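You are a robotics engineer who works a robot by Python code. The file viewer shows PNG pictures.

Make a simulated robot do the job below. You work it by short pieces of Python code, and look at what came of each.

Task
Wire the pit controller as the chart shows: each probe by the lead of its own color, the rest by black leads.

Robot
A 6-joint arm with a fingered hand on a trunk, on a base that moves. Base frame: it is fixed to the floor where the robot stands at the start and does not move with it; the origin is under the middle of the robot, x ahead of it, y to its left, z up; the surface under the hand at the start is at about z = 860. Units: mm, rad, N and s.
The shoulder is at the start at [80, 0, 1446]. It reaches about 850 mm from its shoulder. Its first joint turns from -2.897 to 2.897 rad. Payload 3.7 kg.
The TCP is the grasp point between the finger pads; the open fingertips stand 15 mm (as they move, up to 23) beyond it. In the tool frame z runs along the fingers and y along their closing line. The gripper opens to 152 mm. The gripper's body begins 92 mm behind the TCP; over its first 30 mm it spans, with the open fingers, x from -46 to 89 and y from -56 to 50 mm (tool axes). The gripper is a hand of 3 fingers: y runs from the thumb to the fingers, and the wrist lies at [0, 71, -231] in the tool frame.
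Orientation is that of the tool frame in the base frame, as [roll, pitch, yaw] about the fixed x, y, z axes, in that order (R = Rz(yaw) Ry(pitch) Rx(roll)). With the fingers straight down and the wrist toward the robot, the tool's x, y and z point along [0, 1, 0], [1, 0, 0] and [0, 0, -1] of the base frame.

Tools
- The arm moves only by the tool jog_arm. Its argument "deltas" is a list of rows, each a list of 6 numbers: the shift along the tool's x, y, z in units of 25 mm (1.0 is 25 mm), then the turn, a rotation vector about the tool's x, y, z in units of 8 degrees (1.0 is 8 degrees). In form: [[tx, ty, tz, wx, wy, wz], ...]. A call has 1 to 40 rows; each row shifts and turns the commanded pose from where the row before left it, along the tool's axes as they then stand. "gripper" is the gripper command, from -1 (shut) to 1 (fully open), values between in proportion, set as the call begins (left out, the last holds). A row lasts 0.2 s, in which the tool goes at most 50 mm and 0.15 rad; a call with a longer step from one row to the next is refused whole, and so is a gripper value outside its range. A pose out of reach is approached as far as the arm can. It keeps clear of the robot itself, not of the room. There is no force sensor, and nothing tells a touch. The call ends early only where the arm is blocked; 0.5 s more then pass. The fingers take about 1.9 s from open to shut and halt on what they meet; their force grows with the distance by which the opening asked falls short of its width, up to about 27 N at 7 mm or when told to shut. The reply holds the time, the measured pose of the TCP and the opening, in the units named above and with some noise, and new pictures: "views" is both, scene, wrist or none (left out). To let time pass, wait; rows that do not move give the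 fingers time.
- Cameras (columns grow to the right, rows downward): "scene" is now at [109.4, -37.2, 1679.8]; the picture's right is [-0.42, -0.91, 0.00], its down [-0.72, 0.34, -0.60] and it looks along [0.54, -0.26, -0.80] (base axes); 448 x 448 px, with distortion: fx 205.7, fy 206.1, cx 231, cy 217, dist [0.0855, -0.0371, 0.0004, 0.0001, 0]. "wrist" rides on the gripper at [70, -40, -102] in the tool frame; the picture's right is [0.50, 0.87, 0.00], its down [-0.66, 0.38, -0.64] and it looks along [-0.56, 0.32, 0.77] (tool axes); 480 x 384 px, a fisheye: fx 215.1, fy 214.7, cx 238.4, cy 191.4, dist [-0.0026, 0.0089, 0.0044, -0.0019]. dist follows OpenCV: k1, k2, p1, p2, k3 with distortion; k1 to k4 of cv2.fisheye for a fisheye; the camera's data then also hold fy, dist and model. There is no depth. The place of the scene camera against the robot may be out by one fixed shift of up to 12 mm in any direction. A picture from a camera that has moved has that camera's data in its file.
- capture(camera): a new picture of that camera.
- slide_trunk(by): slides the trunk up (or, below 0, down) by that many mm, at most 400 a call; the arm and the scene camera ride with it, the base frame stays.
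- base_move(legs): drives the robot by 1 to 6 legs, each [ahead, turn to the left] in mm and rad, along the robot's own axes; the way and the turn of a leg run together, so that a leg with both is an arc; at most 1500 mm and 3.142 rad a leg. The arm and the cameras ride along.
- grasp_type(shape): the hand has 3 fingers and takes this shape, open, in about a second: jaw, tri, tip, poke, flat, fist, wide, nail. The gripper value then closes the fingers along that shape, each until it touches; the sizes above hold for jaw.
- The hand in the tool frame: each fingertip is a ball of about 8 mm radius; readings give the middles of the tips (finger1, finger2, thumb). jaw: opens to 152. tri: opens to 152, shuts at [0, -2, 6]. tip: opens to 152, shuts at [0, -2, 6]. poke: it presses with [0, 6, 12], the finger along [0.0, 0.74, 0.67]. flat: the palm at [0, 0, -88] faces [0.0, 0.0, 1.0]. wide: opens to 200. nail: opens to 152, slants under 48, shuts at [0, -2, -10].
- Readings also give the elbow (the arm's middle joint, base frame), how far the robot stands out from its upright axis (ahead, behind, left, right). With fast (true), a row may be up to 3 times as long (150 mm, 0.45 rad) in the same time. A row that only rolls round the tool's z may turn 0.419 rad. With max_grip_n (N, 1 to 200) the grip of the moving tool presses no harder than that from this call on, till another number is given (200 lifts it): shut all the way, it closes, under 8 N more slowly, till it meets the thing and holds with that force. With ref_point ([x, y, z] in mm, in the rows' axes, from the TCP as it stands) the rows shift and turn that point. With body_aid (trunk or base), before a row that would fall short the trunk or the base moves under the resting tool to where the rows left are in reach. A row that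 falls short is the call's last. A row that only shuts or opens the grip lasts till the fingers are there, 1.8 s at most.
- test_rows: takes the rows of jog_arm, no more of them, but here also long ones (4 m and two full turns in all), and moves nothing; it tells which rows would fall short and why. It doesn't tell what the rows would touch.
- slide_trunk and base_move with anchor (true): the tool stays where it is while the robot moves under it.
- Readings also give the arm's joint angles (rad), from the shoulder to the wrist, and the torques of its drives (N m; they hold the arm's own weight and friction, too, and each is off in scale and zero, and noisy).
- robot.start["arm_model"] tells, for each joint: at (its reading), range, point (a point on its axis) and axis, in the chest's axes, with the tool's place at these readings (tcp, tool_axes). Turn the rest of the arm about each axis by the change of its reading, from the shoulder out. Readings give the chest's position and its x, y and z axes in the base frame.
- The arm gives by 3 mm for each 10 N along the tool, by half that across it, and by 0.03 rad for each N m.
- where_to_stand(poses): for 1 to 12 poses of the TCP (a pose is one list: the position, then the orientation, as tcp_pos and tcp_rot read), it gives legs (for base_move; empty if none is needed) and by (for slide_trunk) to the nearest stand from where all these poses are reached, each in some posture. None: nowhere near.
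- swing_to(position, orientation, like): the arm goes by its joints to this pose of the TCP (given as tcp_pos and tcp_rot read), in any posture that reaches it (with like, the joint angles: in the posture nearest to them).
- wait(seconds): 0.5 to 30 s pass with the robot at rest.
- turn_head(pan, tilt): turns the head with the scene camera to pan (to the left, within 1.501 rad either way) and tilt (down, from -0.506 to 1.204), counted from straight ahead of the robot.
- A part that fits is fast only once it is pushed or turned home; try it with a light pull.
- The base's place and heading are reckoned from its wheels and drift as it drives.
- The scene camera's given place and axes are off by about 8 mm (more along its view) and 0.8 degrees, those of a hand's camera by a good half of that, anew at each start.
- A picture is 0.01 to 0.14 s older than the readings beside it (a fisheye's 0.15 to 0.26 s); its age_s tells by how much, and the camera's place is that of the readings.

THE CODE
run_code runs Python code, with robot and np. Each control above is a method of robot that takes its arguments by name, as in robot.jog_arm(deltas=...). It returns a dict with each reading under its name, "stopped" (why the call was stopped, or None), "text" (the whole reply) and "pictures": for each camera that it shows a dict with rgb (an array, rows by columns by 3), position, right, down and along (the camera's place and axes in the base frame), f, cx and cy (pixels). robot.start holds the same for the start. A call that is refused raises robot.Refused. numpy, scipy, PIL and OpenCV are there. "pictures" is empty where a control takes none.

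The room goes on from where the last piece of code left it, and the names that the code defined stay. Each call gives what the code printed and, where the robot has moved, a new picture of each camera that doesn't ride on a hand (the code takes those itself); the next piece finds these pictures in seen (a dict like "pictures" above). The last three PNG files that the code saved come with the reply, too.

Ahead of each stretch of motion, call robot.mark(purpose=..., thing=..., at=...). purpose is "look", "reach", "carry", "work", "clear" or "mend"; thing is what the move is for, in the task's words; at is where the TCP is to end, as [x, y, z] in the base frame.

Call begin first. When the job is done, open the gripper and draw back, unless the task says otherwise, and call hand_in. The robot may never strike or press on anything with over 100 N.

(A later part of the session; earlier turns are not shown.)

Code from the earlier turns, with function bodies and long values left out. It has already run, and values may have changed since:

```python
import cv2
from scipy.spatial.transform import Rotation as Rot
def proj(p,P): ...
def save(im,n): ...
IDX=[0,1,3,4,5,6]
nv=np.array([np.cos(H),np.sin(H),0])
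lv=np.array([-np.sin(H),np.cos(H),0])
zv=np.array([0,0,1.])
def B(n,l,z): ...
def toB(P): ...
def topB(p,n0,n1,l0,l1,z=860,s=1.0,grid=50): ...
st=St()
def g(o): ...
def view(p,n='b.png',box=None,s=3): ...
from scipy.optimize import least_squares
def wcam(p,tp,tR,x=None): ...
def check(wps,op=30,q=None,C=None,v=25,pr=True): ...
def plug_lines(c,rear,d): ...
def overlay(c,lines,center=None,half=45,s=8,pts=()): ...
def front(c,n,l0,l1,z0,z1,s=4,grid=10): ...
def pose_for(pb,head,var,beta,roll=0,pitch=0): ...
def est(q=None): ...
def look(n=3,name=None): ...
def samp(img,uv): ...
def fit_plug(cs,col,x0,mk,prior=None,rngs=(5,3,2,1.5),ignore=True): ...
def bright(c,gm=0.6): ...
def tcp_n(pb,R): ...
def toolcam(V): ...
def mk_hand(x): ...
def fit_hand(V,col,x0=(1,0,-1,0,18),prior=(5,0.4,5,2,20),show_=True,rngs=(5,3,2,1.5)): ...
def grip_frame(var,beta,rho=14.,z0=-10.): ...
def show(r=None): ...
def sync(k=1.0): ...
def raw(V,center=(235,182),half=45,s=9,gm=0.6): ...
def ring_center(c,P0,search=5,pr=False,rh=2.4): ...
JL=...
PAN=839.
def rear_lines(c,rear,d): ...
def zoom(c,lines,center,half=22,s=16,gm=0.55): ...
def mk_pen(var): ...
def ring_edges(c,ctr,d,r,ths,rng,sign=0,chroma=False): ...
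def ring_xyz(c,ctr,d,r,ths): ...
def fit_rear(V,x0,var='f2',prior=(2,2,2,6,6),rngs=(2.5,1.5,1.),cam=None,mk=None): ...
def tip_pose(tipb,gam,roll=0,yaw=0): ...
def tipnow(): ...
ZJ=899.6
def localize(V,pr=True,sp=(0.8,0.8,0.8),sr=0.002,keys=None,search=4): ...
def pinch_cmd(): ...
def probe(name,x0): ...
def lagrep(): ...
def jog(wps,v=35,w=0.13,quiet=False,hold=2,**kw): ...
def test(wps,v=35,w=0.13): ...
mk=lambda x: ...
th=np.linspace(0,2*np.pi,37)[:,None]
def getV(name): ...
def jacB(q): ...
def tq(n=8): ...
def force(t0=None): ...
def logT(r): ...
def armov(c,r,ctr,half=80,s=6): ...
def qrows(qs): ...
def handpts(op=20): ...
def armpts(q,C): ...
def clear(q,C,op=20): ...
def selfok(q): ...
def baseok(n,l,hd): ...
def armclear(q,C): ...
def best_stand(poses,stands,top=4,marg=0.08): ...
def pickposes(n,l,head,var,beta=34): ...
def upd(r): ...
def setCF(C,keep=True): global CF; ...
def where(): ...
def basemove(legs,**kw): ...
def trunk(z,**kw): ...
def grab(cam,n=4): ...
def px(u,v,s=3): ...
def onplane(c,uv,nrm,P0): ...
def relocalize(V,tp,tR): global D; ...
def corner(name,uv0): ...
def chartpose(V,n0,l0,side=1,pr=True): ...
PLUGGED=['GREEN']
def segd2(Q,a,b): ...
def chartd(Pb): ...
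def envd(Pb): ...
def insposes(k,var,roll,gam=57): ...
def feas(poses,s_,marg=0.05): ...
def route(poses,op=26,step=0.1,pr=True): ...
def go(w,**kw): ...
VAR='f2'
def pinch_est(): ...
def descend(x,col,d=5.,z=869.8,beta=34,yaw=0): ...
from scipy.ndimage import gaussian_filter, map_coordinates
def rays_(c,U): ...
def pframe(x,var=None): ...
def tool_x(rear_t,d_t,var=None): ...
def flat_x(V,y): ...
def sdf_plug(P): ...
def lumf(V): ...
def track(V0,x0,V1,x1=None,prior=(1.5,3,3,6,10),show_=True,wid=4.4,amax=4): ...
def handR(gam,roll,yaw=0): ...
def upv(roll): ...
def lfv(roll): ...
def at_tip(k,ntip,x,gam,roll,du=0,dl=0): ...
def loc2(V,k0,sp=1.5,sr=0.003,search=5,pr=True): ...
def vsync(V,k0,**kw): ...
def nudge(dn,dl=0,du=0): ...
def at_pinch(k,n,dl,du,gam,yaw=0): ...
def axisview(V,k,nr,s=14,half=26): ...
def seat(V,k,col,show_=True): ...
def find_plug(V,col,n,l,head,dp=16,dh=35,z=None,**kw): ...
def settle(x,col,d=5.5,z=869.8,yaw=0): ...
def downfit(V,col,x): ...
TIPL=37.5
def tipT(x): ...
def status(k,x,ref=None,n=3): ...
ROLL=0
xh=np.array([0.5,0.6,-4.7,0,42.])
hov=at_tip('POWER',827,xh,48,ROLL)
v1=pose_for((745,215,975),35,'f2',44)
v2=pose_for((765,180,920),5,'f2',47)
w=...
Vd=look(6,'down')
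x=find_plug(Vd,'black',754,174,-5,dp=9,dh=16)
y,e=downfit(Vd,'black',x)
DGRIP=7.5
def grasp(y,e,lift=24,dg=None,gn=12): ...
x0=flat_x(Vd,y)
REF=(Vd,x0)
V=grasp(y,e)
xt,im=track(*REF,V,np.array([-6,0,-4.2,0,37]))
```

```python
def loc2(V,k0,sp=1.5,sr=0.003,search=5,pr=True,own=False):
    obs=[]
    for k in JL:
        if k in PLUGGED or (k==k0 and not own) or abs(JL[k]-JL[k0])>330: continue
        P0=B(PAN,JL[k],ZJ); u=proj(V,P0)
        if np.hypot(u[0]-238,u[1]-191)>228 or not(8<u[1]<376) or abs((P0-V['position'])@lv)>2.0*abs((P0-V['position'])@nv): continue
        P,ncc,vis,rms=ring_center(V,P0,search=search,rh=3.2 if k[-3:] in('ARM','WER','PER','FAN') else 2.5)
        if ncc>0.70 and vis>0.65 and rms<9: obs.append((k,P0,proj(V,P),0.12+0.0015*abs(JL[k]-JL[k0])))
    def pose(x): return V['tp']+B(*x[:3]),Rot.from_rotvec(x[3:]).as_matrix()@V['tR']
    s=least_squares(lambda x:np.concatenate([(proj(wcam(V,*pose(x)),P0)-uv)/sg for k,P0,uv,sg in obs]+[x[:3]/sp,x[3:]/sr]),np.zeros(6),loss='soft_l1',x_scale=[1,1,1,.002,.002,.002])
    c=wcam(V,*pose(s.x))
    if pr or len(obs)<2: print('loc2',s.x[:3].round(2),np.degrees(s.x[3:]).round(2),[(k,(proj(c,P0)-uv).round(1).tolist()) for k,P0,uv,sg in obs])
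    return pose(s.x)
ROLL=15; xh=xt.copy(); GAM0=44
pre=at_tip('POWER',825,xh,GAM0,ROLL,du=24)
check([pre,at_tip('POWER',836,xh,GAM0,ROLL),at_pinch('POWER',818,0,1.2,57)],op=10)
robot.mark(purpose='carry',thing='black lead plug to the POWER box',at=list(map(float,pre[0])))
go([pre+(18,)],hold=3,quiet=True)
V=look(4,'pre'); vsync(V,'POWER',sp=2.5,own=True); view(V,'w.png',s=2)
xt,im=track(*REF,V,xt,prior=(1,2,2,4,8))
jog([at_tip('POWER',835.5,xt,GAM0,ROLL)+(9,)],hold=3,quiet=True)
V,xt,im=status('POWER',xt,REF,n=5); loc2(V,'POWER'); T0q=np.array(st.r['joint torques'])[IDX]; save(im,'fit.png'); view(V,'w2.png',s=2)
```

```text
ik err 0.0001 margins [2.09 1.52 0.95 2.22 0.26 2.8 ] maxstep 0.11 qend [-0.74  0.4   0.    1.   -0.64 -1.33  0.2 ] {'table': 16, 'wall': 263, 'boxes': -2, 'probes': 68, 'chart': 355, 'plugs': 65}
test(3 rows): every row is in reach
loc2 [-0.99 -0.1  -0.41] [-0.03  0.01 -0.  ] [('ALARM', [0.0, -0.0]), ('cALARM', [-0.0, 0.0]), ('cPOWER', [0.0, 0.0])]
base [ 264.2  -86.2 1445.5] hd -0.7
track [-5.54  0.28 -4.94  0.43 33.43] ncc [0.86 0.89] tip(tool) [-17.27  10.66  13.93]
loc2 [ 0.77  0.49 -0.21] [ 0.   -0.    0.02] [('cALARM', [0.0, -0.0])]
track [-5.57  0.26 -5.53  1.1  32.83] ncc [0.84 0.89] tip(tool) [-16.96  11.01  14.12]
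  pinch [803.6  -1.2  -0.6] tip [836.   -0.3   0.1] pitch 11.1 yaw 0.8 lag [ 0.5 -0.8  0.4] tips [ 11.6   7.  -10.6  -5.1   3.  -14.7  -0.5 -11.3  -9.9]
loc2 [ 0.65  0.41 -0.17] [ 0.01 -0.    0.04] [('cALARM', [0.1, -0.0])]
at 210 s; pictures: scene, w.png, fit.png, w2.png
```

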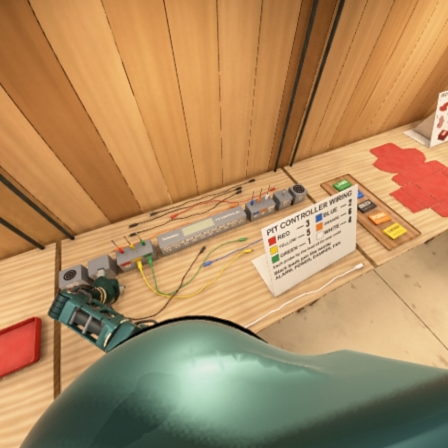

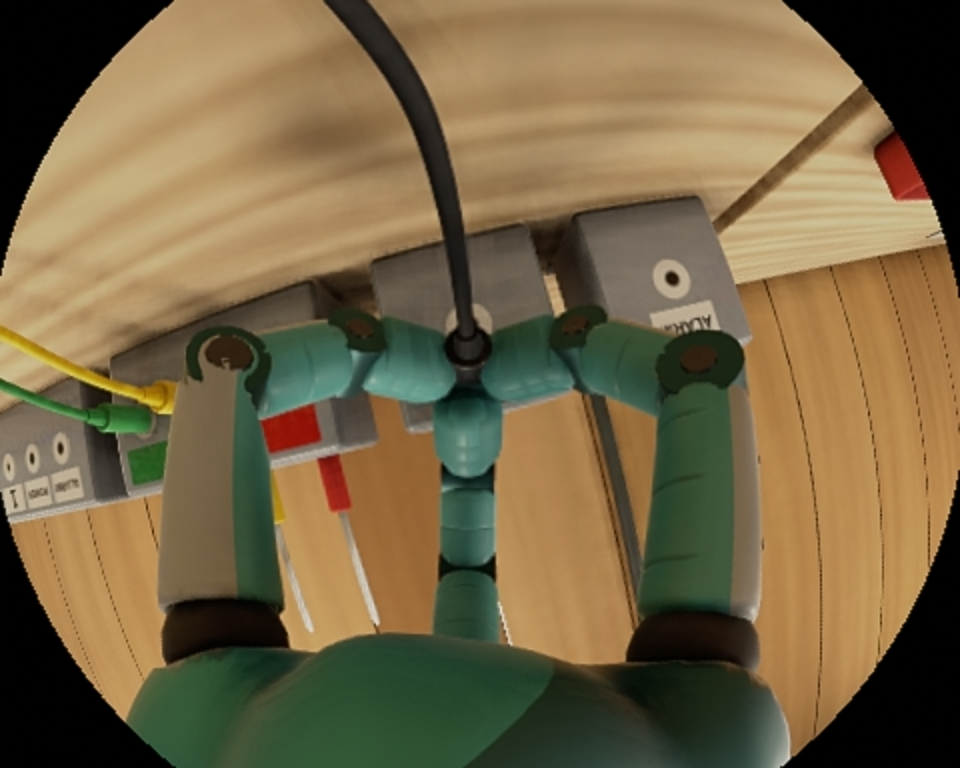

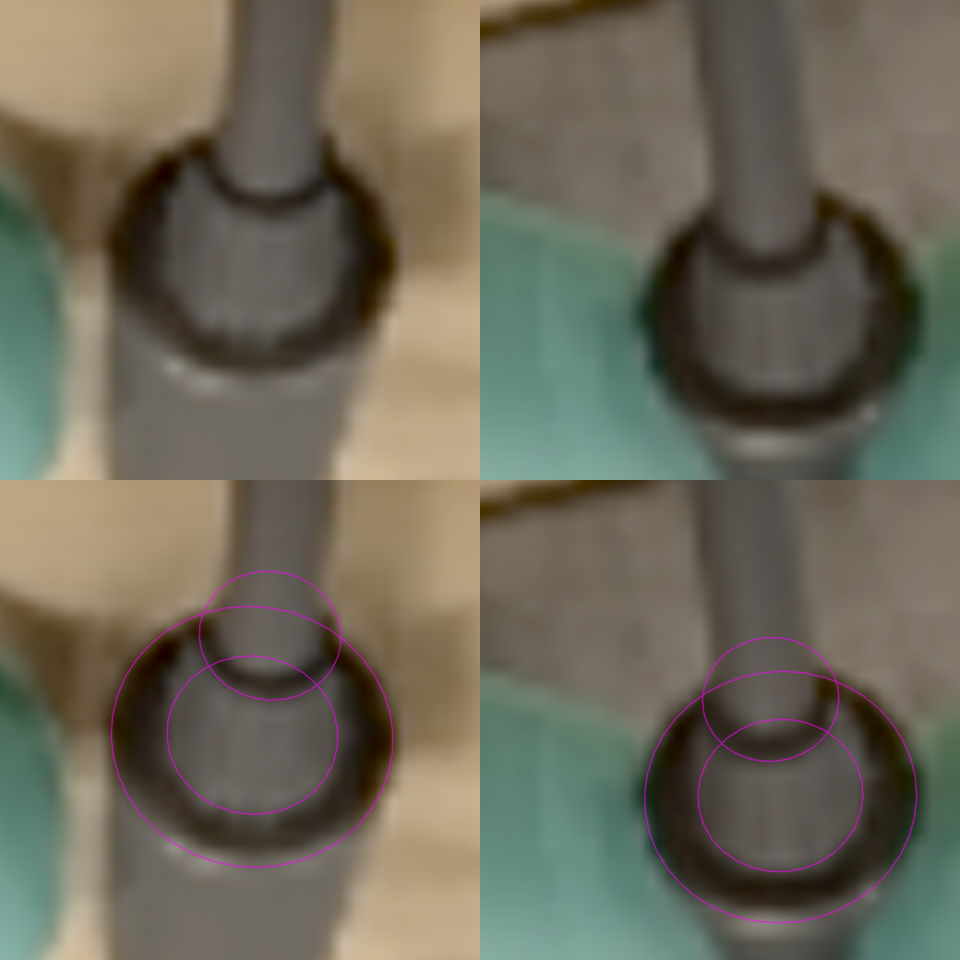

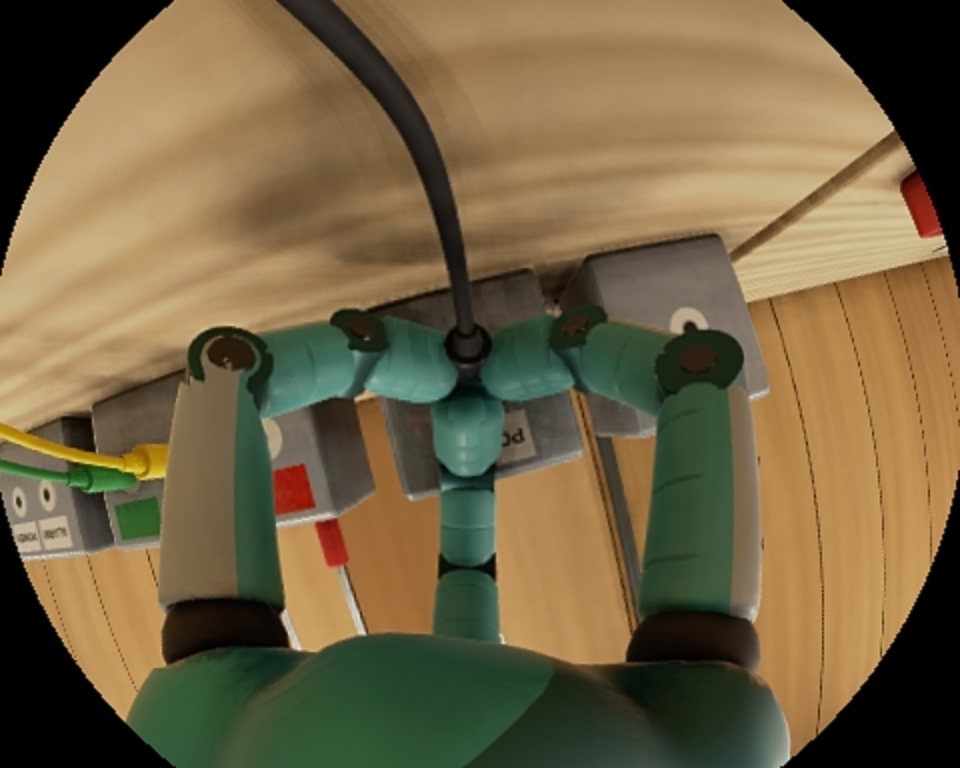

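```python
HM=np.zeros((384,480),np.uint8)
cv2.fillPoly(HM,[(np.array([(135,768),(138,370),(158,318),(295,305),(310,288),(385,295),(450,312),(490,312),(555,295),(630,286),(645,312),(760,316),(790,370),(790,768),(630,768),(632,600),(646,424),(580,408),(508,412),(510,640),(428,640),(426,412),(355,404),(276,428),(294,610),(294,768)])/2).astype(np.int32)],1)
HM[310:]=1; yy,xx=np.mgrid[:384,:480]; HM[np.hypot(xx-238.4,yy-191.4)>232]=1; HM[:3]=1
def hp_(V):
    L=np.log(V['rgb'].astype(float)@[0.3,0.59,0.11]+15); m=(HM==0)*1.
    return gaussian_filter(L,0.6)-gaussian_filter(L*m,3.)/np.maximum(gaussian_filter(m,3.),1e-3)
def cordmask(V):
    m=HM.copy(); c=V
    for k in PLUGGED:
        u=proj(c,np.array([B(n_,JL[k],ZJ) for n_ in(839,811,770)])); cv2.polylines(m,[u.round().astype(np.int32)],False,1,22)
    if VAR=='f2': m[:165,205:262]=1
    return m
def loc3(V,Vr,k0,sp=1.5,sr=0.002,pr=True):
    Lg,Zg=np.meshgrid(np.arange(JL[k0]-260,JL[k0]+260,1.1),np.arange(861,937,1.1)); P=PAN*nv+Lg.reshape(-1,1)*lv+Zg.reshape(-1,1)*zv
    P=P[(Lg.ravel()<306)&(Lg.ravel()>-778)]
    ok=np.ones(len(P),bool)
    for c in(Vr,V):
        u=proj(c,P); m=cv2.dilate(cordmask(c),np.ones((3,3),np.uint8)); ok&=m[np.clip(u[:,1].round().astype(int),0,383),np.clip(u[:,0].round().astype(int),0,479)]==0
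    P=P[ok]; ur=proj(Vr,P); Hr=hp_(Vr); I0=map_coordinates(Hr,[ur[:,1],ur[:,0]],order=1); gy,gx=np.gradient(Hr); gm=map_coordinates(np.hypot(gx,gy),[ur[:,1],ur[:,0]],order=1)
    k=gm>0.02; P=P[k]; I0=I0[k]; Hv=hp_(V); wgt=1/(1+(np.abs(P@lv-JL[k0])/130)**2)
    def pose(x): return V['tp']+B(*x[:3]),Rot.from_rotvec(x[3:]).as_matrix()@V['tR']
    def f(x):
        u=proj(wcam(V,*pose(x)),P); return np.r_[(map_coordinates(Hv,[u[:,1],u[:,0]],order=1)-I0)*wgt/0.04,x[:3]/sp*4,x[3:]/sr*4]
    best=None
    for s0 in([0,0,0],[0,1.2,0],[0,-1.2,0],[0,0,1.2],[0,0,-1.2]):
        s=least_squares(f,np.r_[s0,0,0,0]+1e-6,loss='cauchy',x_scale=[1,1,1,.002,.002,.002],diff_step=None)
        if best is None or s.cost<best.cost: best=s
    if pr: print('loc3',best.x[:3].round(2),np.degrees(best.x[3:]).round(2),len(P),'med %.2f'%np.median(np.abs(best.fun)))
    return pose(best.x)
Vp=getV('pre'); Vp=wcam(Vp,*loc2(Vp,'POWER',sp=2.5,own=True))
save(np.vstack([front(Vp,PAN,60,300,855,945,s=5),front(wcam(V,*loc3(V,Vp,'POWER')),PAN,60,300,855,945,s=5)]),'t.png')
def status(k,x,ref=None,n=3):
    V=look(n,'ins'); tp,tR=loc3(V,VPRE,k,pr=False); V['loc']=(tp,tR); pin=toB(tp+tR@grip_frame(VAR,0)[0]); im=None
    if ref is not None: x,im=track(ref[0],ref[1],V,x,prior=(1,2,2,4,8))
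    r_,d_=mk_pen(VAR)(x); J=B(0,JL[k],ZJ); U=np.array([nv,lfv(ROLL),upv(ROLL)]); dB=U@(tR@d_); st.tip=U@(tp+tR@(r_+TIPL*d_)-J); st.pin=U@(B(*pin)-J); st.lag=U@(tp-st.cp)
    print('  pinch',st.pin.round(1),'tip',st.tip.round(1),'pitch %.1f yaw %.1f'%(np.degrees(np.arcsin(dB[2])),np.degrees(np.arcsin(dB[1]))),'lag',st.lag.round(1),'F',force(),'tips',st.tips.ravel())
    return V,x,im
VPRE=Vp
V,xt,im=status('POWER',xt,REF,n=6)
```

```text
loc2 [-0.99 -0.1  -0.41] [-0.03  0.01 -0.  ] [('ALARM', [0.0, -0.0]), ('cALARM', [-0.0, 0.0]), ('cPOWER', [0.0, 0.0])]
loc3 [-0.21  0.44  0.09] [-0.01  0.01  0.23] 3469 med 0.26
track [-5.56  0.27 -5.53  1.17 32.83] ncc [0.84 0.89] tip(tool) [-16.92  11.06  14.13]
  pinch [802.7  -1.2  -0.3] tip [835.   -0.2   0.4] pitch 11.1 yaw 1.1 lag [-0.5 -0.8  0.6] F [0. 0. 0.] tips [ 11.6   7.  -10.6  -5.1   3.  -14.7  -0.5 -11.3  -9.9]
at 210 s; pictures: t.png
```

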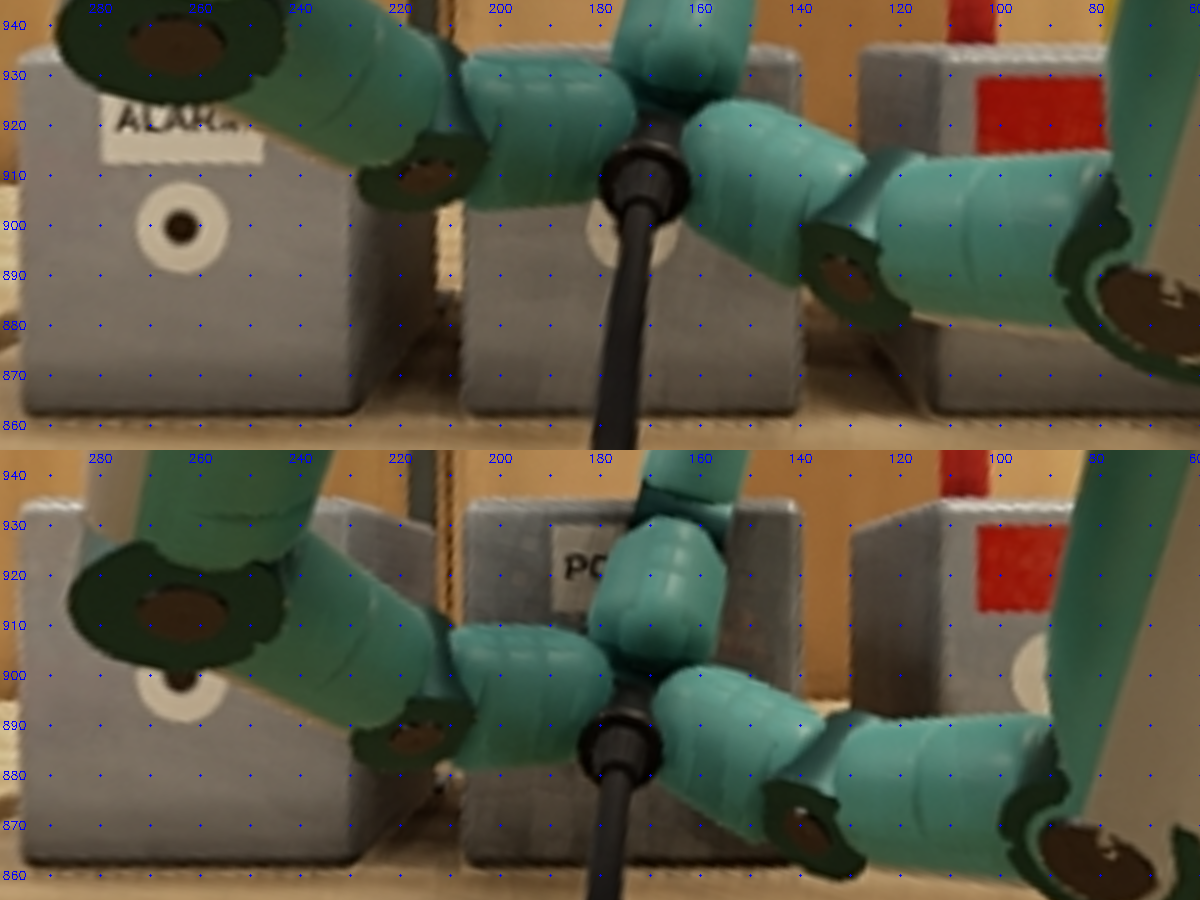

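```python
robot.mark(purpose='work',thing='black lead plug into the POWER box jack',at=list(map(float,nudge(17))))
jog([(nudge(2,0.2,-0.2),st.cR,3),(nudge(8,0.2,0.1),st.cR,2)],hold=2,quiet=True)
V,xt,im=status('POWER',xt,REF); save(im,'fit.png')
```

```text
track [-5.63  0.28 -6.18  0.5  32.54] ncc [0.87 0.88] tip(tool) [-16.92  10.51  14.5 ]
  pinch [808.9  -0.8   0.3] tip [841.4  -0.3   0.5] pitch 11.4 yaw 0.5 lag [-2.3 -0.6  1.2] F [ 3.8  0.9 -1.4] tips [ 11.6   7.  -10.6  -3.6   1.6 -15.1   0.9 -13.4 -10.1]
at 212 s; pictures: scene, fit.png
```

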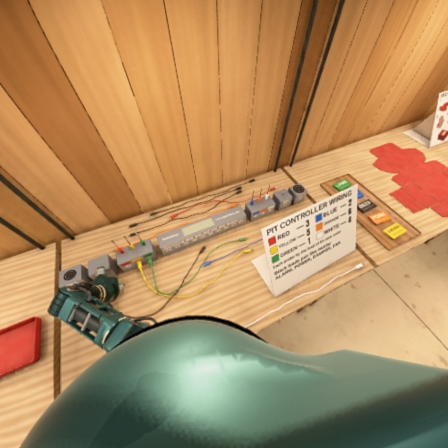

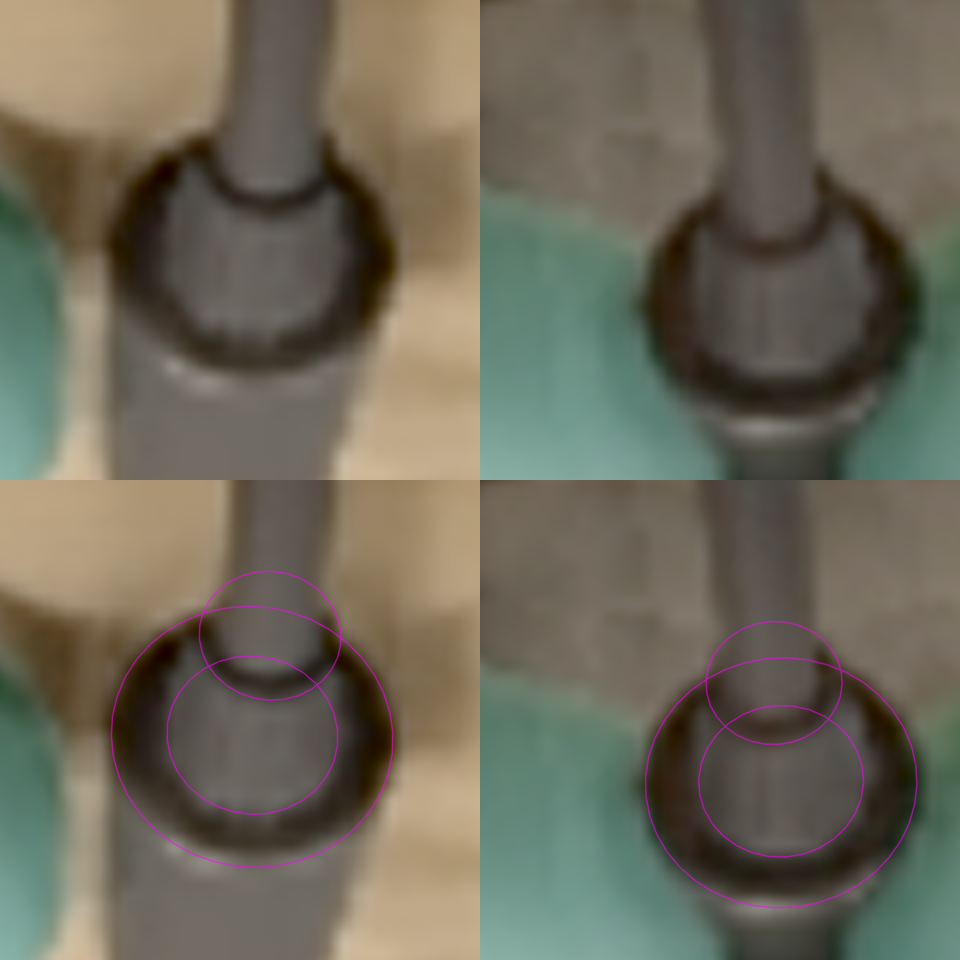

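```python
def axisview(V,k,nr,s=14,half=26):
    c=wcam(V,*V['loc']); R0=B(nr,JL[k],ZJ); cir=lambda P,r:P+r*(np.cos(th)*lv+np.sin(th)*zv)
    lines=[cir(B(PAN,JL[k],ZJ),9.2),cir(R0,6.1),cir(R0-10.5*nv,2.8)]; ctr=(235,184)
    return overlay(bright(c,0.6 if TIPL<40 else 0.8),lines,center=ctr,half=half,s=s)
jog([at_pinch('POWER',812,-0.3,3.0,53,0.5)+(1.3,)],hold=2,quiet=True)
V,_,_=status('POWER',np.array([-5.5,0.3,-2,0,53])); save(np.hstack([axisview(V,'POWER',805),raw(V,center=(235,184),half=26,s=14,gm=0.6)]),'z.png')
```

```text
pinch [810.6  -0.3   3.6] tip [842.6  -0.    1.3] pitch -0.5 yaw -0.1 lag [-1.4  0.1  0.5] F [ 2.7 -1.1  1.7] tips [ 11.3   6.9 -10.   -3.6   1.6 -15.1   0.9 -13.4 -10.1]
at 214 s; pictures: scene, z.png
```

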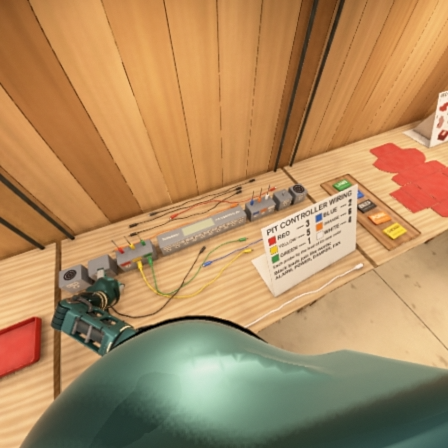

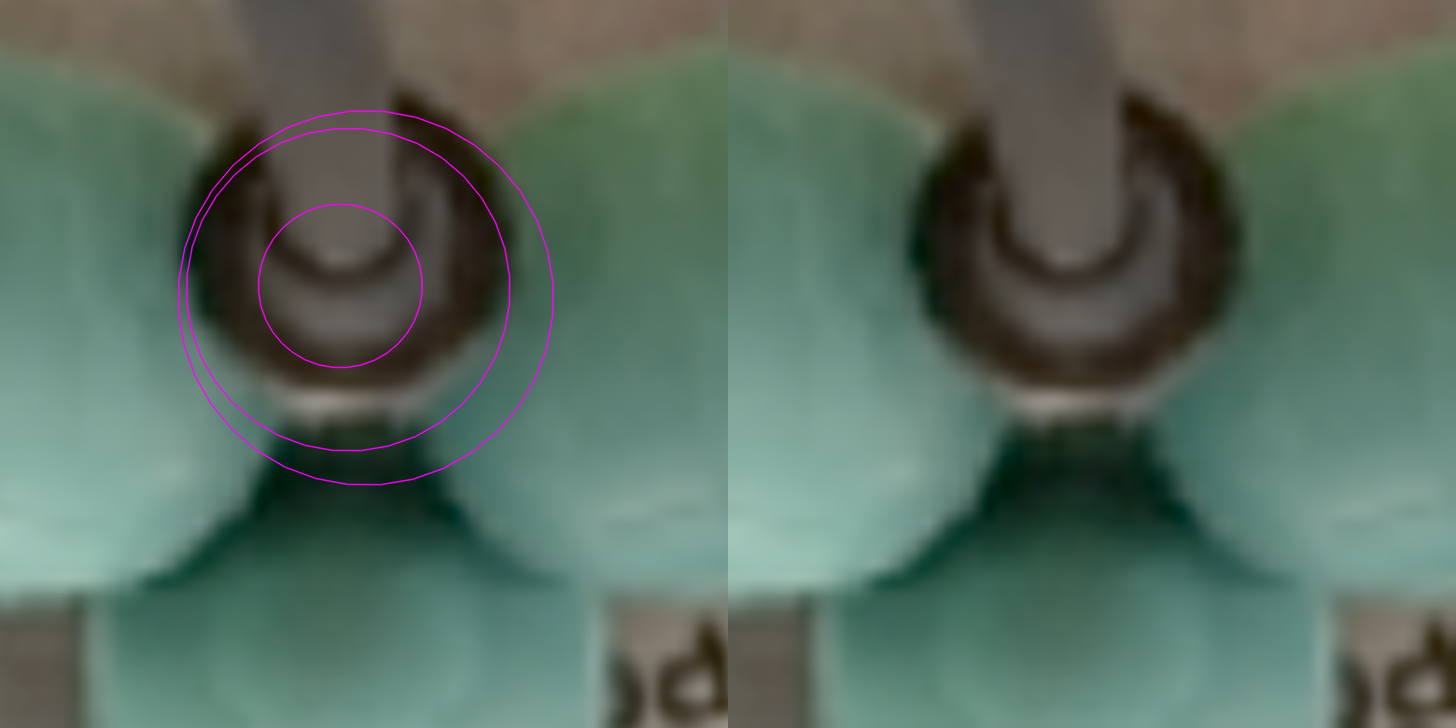

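```python
V,xt2,im=status('POWER',np.array([-5.6,0.3,-5.3,0.5,46]),REF,n=6); save(im,'fit.png')
```

```text
track [-5.46  0.19 -4.72 -0.29 47.17] ncc [0.76 0.86] tip(tool) [-12.17   7.    19.64]
  pinch [810.6  -0.2   3.6] tip [843.   -0.3   1.8] pitch 5.3 yaw -0.4 lag [-1.4  0.1  0.4] F [ 2.7 -1.1  1.7] tips [ 11.3   6.9 -10.   -3.6   1.6 -15.1   0.9 -13.4 -10.1]
at 214 s; pictures: fit.png
```

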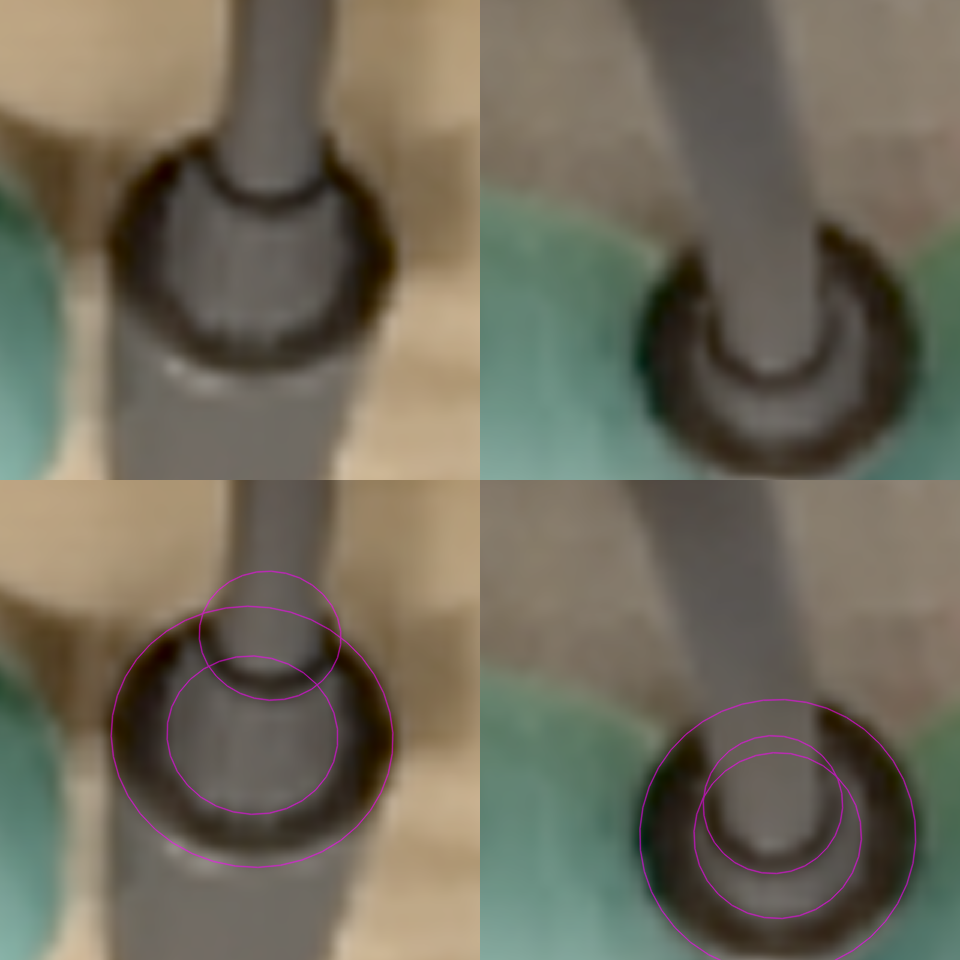

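```python
jog([at_pinch('POWER',815.5,-0.3,3.2,59,0.3)+(1.3,)],hold=2,quiet=True,max_grip_n=20)
V,_,_=status('POWER',np.array([-5.5,0.3,-3,0,59])); save(np.hstack([axisview(V,'POWER',807),raw(V,center=(235,184),half=26,s=14,gm=0.6)]),'z.png')
```

```text
pinch [812.1  -0.2   3. ] tip [844.    0.1  -0.2] pitch -0.4 yaw 0.1 lag [-3.4  0.1 -0.3] F [ 4.3 -2.3  4.3] tips [ 11.3   6.9 -10.   -1.2   0.7 -14.7   0.9 -13.4 -10.1]
at 215 s; pictures: scene, z.png
```

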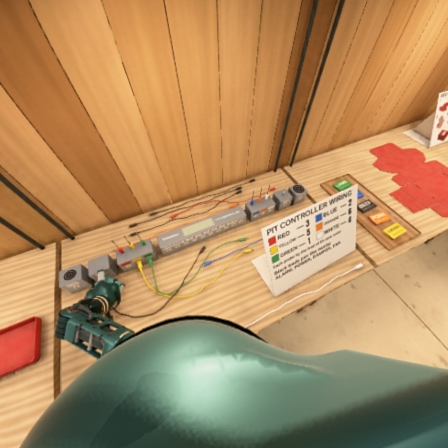

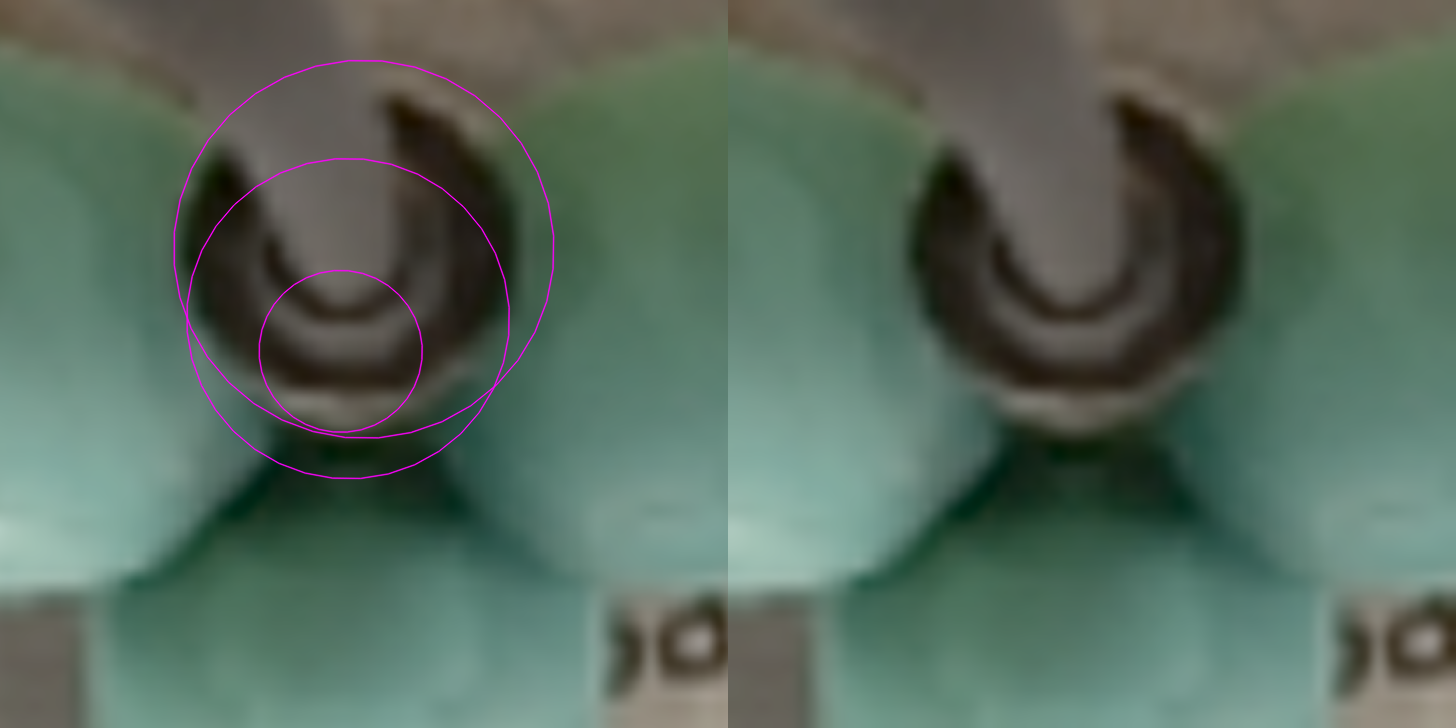

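```python
jog([(nudge(1,0,2.7),st.cR,1.4),(nudge(4.5,0,2.7),st.cR,2)],hold=2,quiet=True)
V,_,_=status('POWER',np.array([-5.5,0.3,-5.5,0,59])); save(np.hstack([axisview(V,'POWER',808),raw(V,center=(235,184),half=26,s=14,gm=0.6)]),'z.png')
```

```text
pinch [814.2  -0.8   5.1] tip [846.1  -0.5  -0.7] pitch -0.5 yaw 0.0 lag [-5.8 -0.5 -0.9] F [ 7.  -2.1  4.6] tips [ 11.9   6.6 -10.   -2.2   0.9 -15.9   0.9 -13.4 -10.1]
at 217 s; pictures: scene, z.png
```

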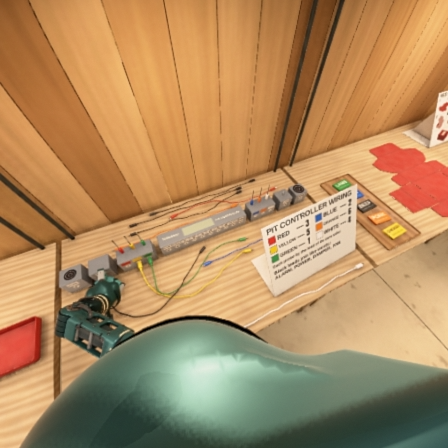

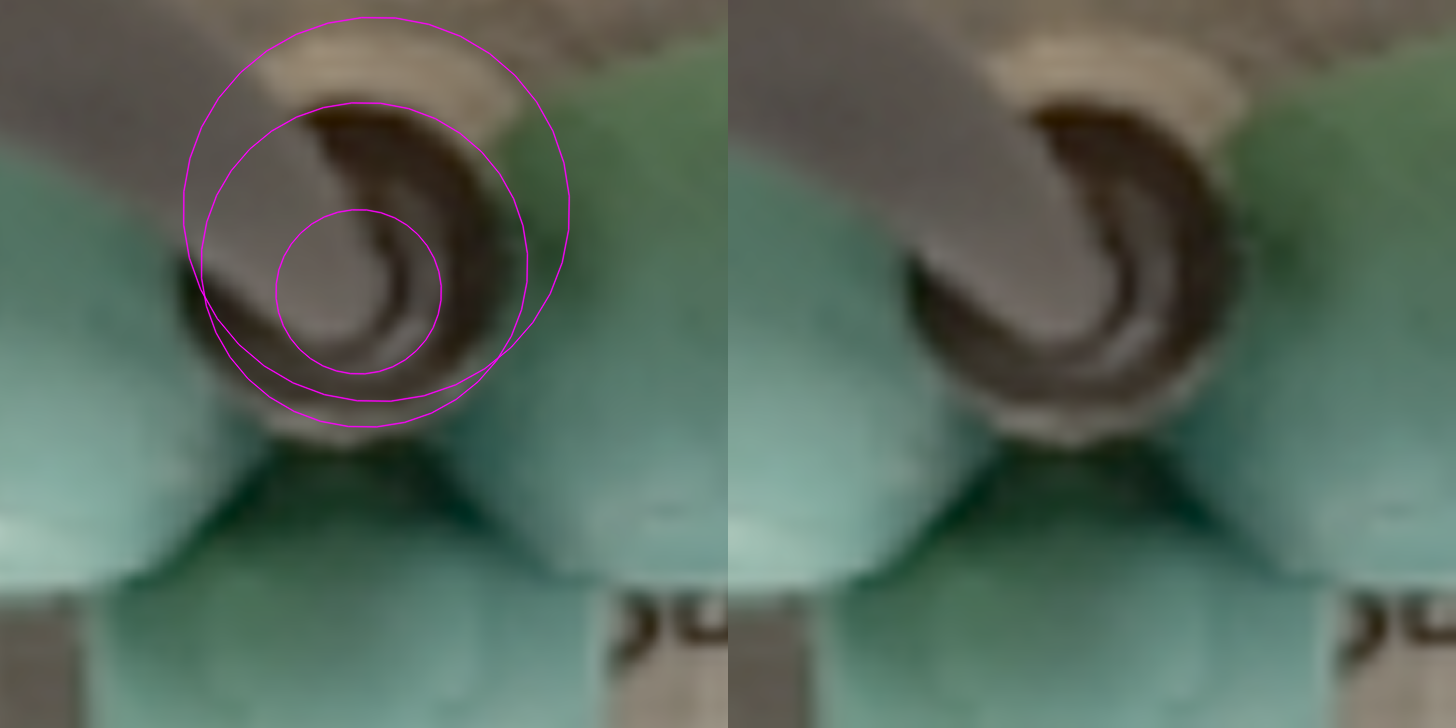

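```python
ims=[]
for i in range(2):
    jog([(nudge(4,0.7 if i==0 else 0,0),st.cR,2)],hold=2,quiet=True,max_grip_n=25)
    V,_,_=status('POWER',np.array([-5.5,0.3,-5.5,0,59])); ims.append(axisview(V,'POWER',811,s=11))
save(np.hstack(ims),'z.png')
```

```text
pinch [818.6  -0.3   5. ] tip [850.5   0.   -0.7] pitch -0.4 yaw 0.1 lag [-5.4 -0.6 -1. ] F [ 7.9 -1.2  4.3] tips [ 10.9   6.9 -10.1  -2.2   0.9 -15.9  -0.3 -12.  -10.1]
  pinch [818.7  -0.3   5.1] tip [850.6   0.1  -0.7] pitch -0.5 yaw 0.1 lag [-9.3 -0.6 -0.9] F [14.8 -0.8  3.2] tips [ 11.7   6.5  -9.5  -2.2   0.9 -15.9  -0.3 -12.  -10.1]
at 220 s; pictures: scene, z.png
```

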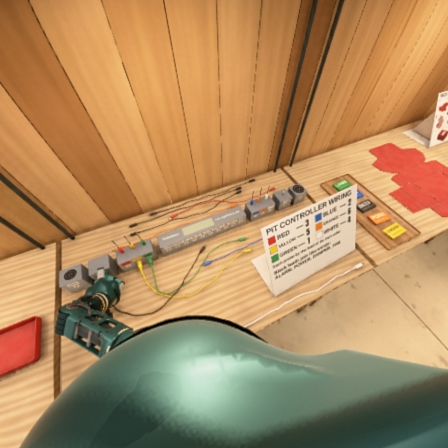

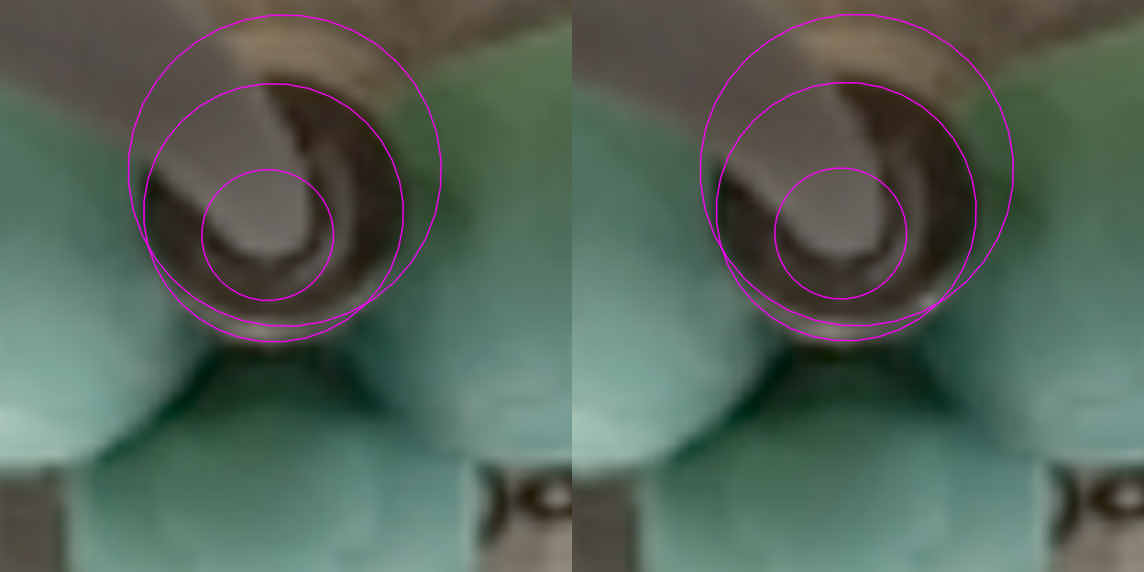

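```python
def release(k,side=-1,op=26,roll=0,gam=50):
    lag=st.lag[0]; tgt=pose_for((790,JL[k]+side*38,948),-side*10,VAR,gam,roll)
    robot.mark(purpose='clear',thing='plug in the %s jack'%k.lstrip('cj'),at=list(map(float,tgt[0])))
    jog([(nudge(lag-0.3),st.cR,6)],hold=0,quiet=True)
    w=[(st.cp,st.cR),(st.cp,st.cR),(nudge(-4,0,1),st.cR,6),(nudge(-14,0,16),st.cR,9),tgt+(22,)]
    go(w,hold=3,gripper=g(op)); return look(5,'seat '+k)
def seat(V,k,col):
    tp,tR=loc2(V,k,pr=True,sp=2.5); c=wcam(V,tp,tR)
    mk=lambda x:(B(x[0],x[1],x[2]),(lambda d:d/np.linalg.norm(d))(B(PAN+6,JL[k],ZJ)-B(x[0],x[1],x[2])))
    x,sd,ms,e=fit_plug([c],col,np.array([809,JL[k],ZJ-0.5]),mk,prior=[10,0.5,0.5],rngs=(3,2,1.5)); print('seat',k,'rear',x.round(1),'sd',sd.round(1),'med %.2f'%e)
    u=proj(c,B(824,JL[k],ZJ)); rg=B(PAN,JL[k],ZJ)+9.2*(np.cos(th)*lv+np.sin(th)*zv)
    return np.hstack([overlay(bright(c,0.7),plug_lines(c,B(n_,JL[k],ZJ),nv)[:2]+[rg],center=u,half=24,s=11) for n_ in(811,806.5)]+[overlay(bright(c,0.7),[np.array([rg[0],rg[0]])],center=u,half=24,s=11)])
V=release('POWER'); save(seat(V,'POWER','black'),'z.png'); view(V,'w.png',s=2)
```

```text
test(9 rows): every row is in reach
t 224.2 pinch [789.8 135.  947.9] fk-cmd [-0.2 -1.1 -0.1] [ 0.22  0.29 -0.01] open 26.6 rho [21.3 21.9 21.2] z [-10.4 -10.5 -10.1] tipz [946.2 970.3 945.4] 
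   q [-0.726, 0.284, 0.0, 1.403, -0.733, -1.618, -0.302] tq [-0.81, 10.58, -0.68, 4.37, -0.65, 0.39, 0.05]
loc2 [0.45 1.18 0.57] [-0.04  0.01  0.  ] [('ALARM', [-0.0, -0.0]), ('RED', [0.0, 0.0]), ('cALARM', [-0.0, 0.0])]
seat POWER rear [811.8 174.7 899.9] sd [0.7 0.4 0.4] med 0.12
at 224 s; pictures: scene, z.png, w.png
```

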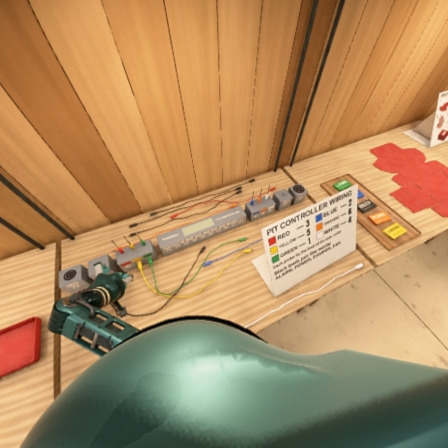

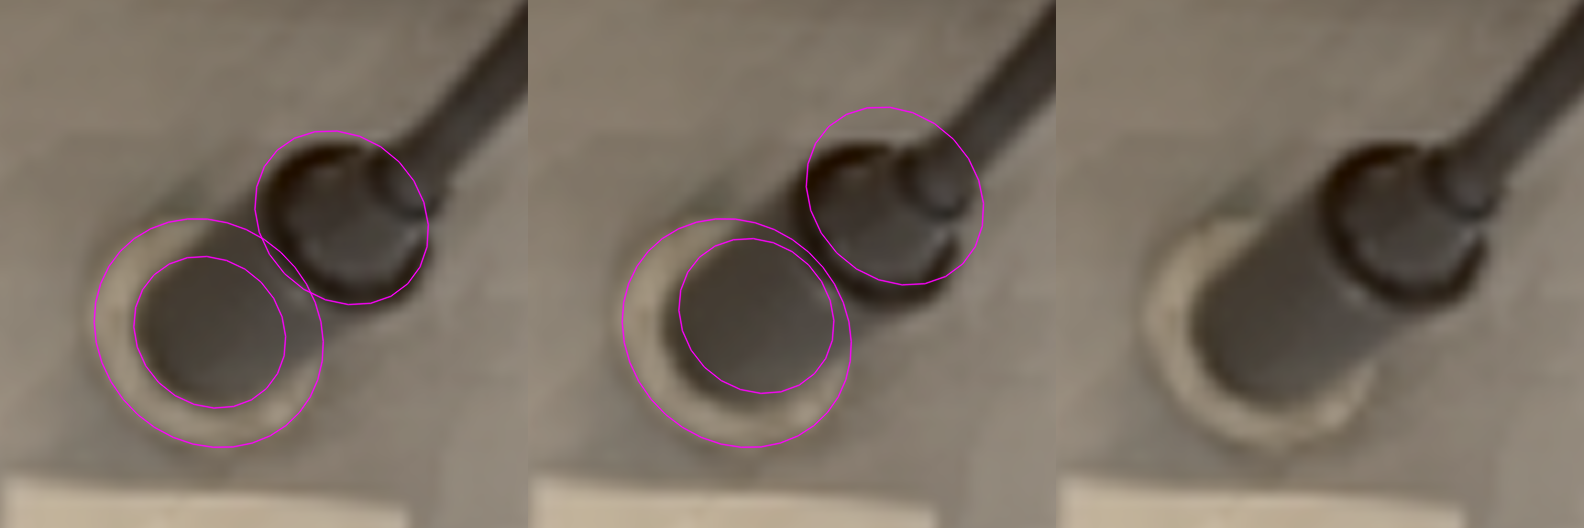

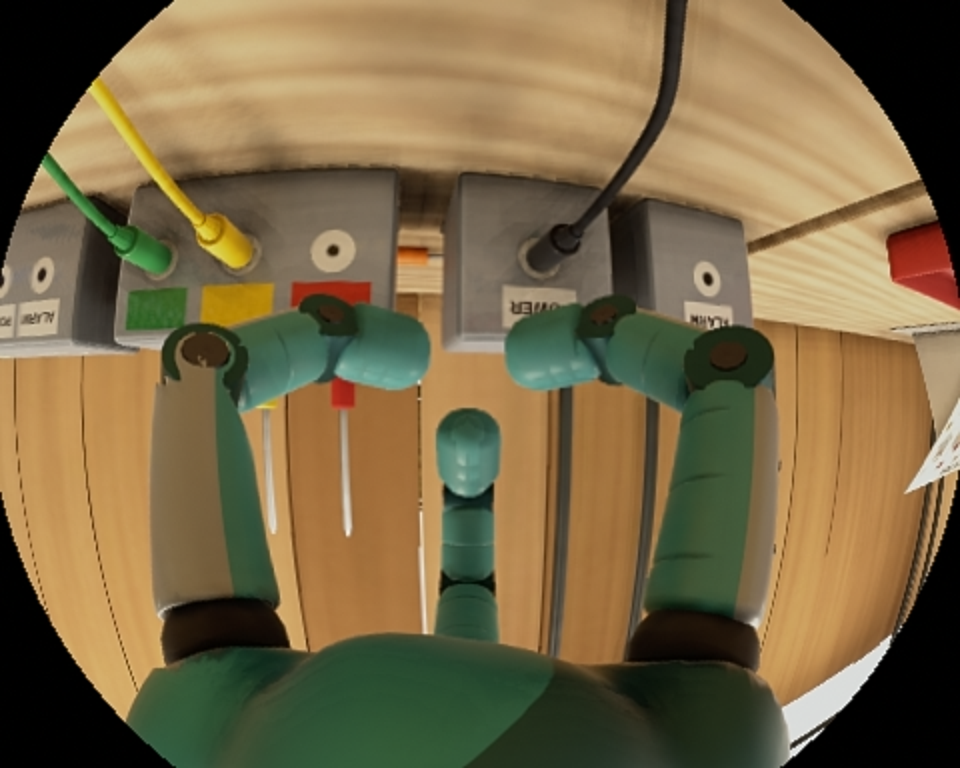

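```python
PLUGGED.append('POWER')
S=grab('scene',8); save(topB(S,560,880,-480,240,z=865,s=2.2),'t.png')
for var in('f1','f2','th'):
    for h in(-90,-70,-55):
        r=feas(pickposes(785,-185,h,var),(264.2,-86.2,-0.7,1445.5)); print(var,h,None if r is None else (r[0][-1].round(2),r[1],round(r[2],2)))
    for roll in(-15,0,15,29):
        r=feas(insposes('cPOWER',var,roll),(264.2,-86.2,-0.7,1445.5)); print('  ins',var,roll,None if r is None else (r[0][-1].round(2),r[1],round(r[2],2)))
print(st.q)
```

```text
f1 -90 (array([ 0.01,  0.25,  0.  ,  1.27, -0.19, -0.93,  2.48]), 142.22310366792001, np.float64(0.53))
f1 -70 (array([ 0.09,  0.17,  0.  ,  1.39,  0.12, -0.95,  1.95]), 160.04904439351117, np.float64(0.89))
f1 -55 (array([ 0.16,  0.14,  0.  ,  1.43,  0.33, -1.04,  1.56]), 169.50182518165215, np.float64(0.81))
  ins f1 -15 (array([ 0.11,  0.04,  0.  ,  1.52,  0.48, -1.12,  0.43]), 163.56253019393716, np.float64(0.61))
  ins f1 0 (array([ 0.24,  0.07,  0.  ,  1.44,  0.78, -1.21,  0.31]), 154.28291799623798, np.float64(0.55))
  ins f1 15 (array([ 0.36,  0.12,  0.  ,  1.29,  1.05, -1.31,  0.21]), 112.7881674283613, np.float64(0.48))
  ins f1 29 (array([ 0.44,  0.2 ,  0.  ,  1.07,  1.27, -1.41,  0.11]), 83.2496393248411, np.float64(0.4))
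f2 -90 None
f2 -70 None
f2 -55 None
  ins f2 -15 (array([-0.27,  0.08,  0.  ,  1.34, -1.04, -1.22, -0.28]), 133.08935332457645, np.float64(0.56))
  ins f2 0 (array([-0.15,  0.05,  0.  ,  1.47, -0.75, -1.13, -0.41]), 154.2319649231731, np.float64(0.62))
  ins f2 15 (array([-0.01,  0.03,  0.  ,  1.53, -0.42, -1.07, -0.56]), 163.33491574850268, np.float64(0.65))
  ins f2 29 (array([ 0.12,  0.04,  0.  ,  1.51, -0.1 , -1.05, -0.71]), 163.48781302319276, np.float64(0.66))
th -90 None
th -70 (array([-0.19,  0.35,  0.  ,  0.88, -1.36, -1.32, -1.29]), 98.86590791253707, np.float64(0.64))
th -55 (array([-0.15,  0.19,  0.  ,  1.13, -1.39, -1.05, -1.44]), 116.24054792990319, np.float64(0.91))
  ins th -15 (array([-0.  , -0.03,  0.  ,  1.18, -0.08,  0.54,  2.95]), 63.023637276218324, np.float64(0.05))
  ins th 0 None
  ins th 15 (array([ 0.13, -0.02,  0.  ,  1.18, -0.22,  0.55, -2.68]), 63.02024736638532, np.float64(0.32))
  ins th 29 (array([ 0.19, -0.  ,  0.  ,  1.12, -0.27,  0.57, -2.39]), 56.92958499865313, np.float64(0.39))
[-0.726  0.284  0.     1.403 -0.733 -1.618 -0.302]
at 224 s; pictures: t.png
```

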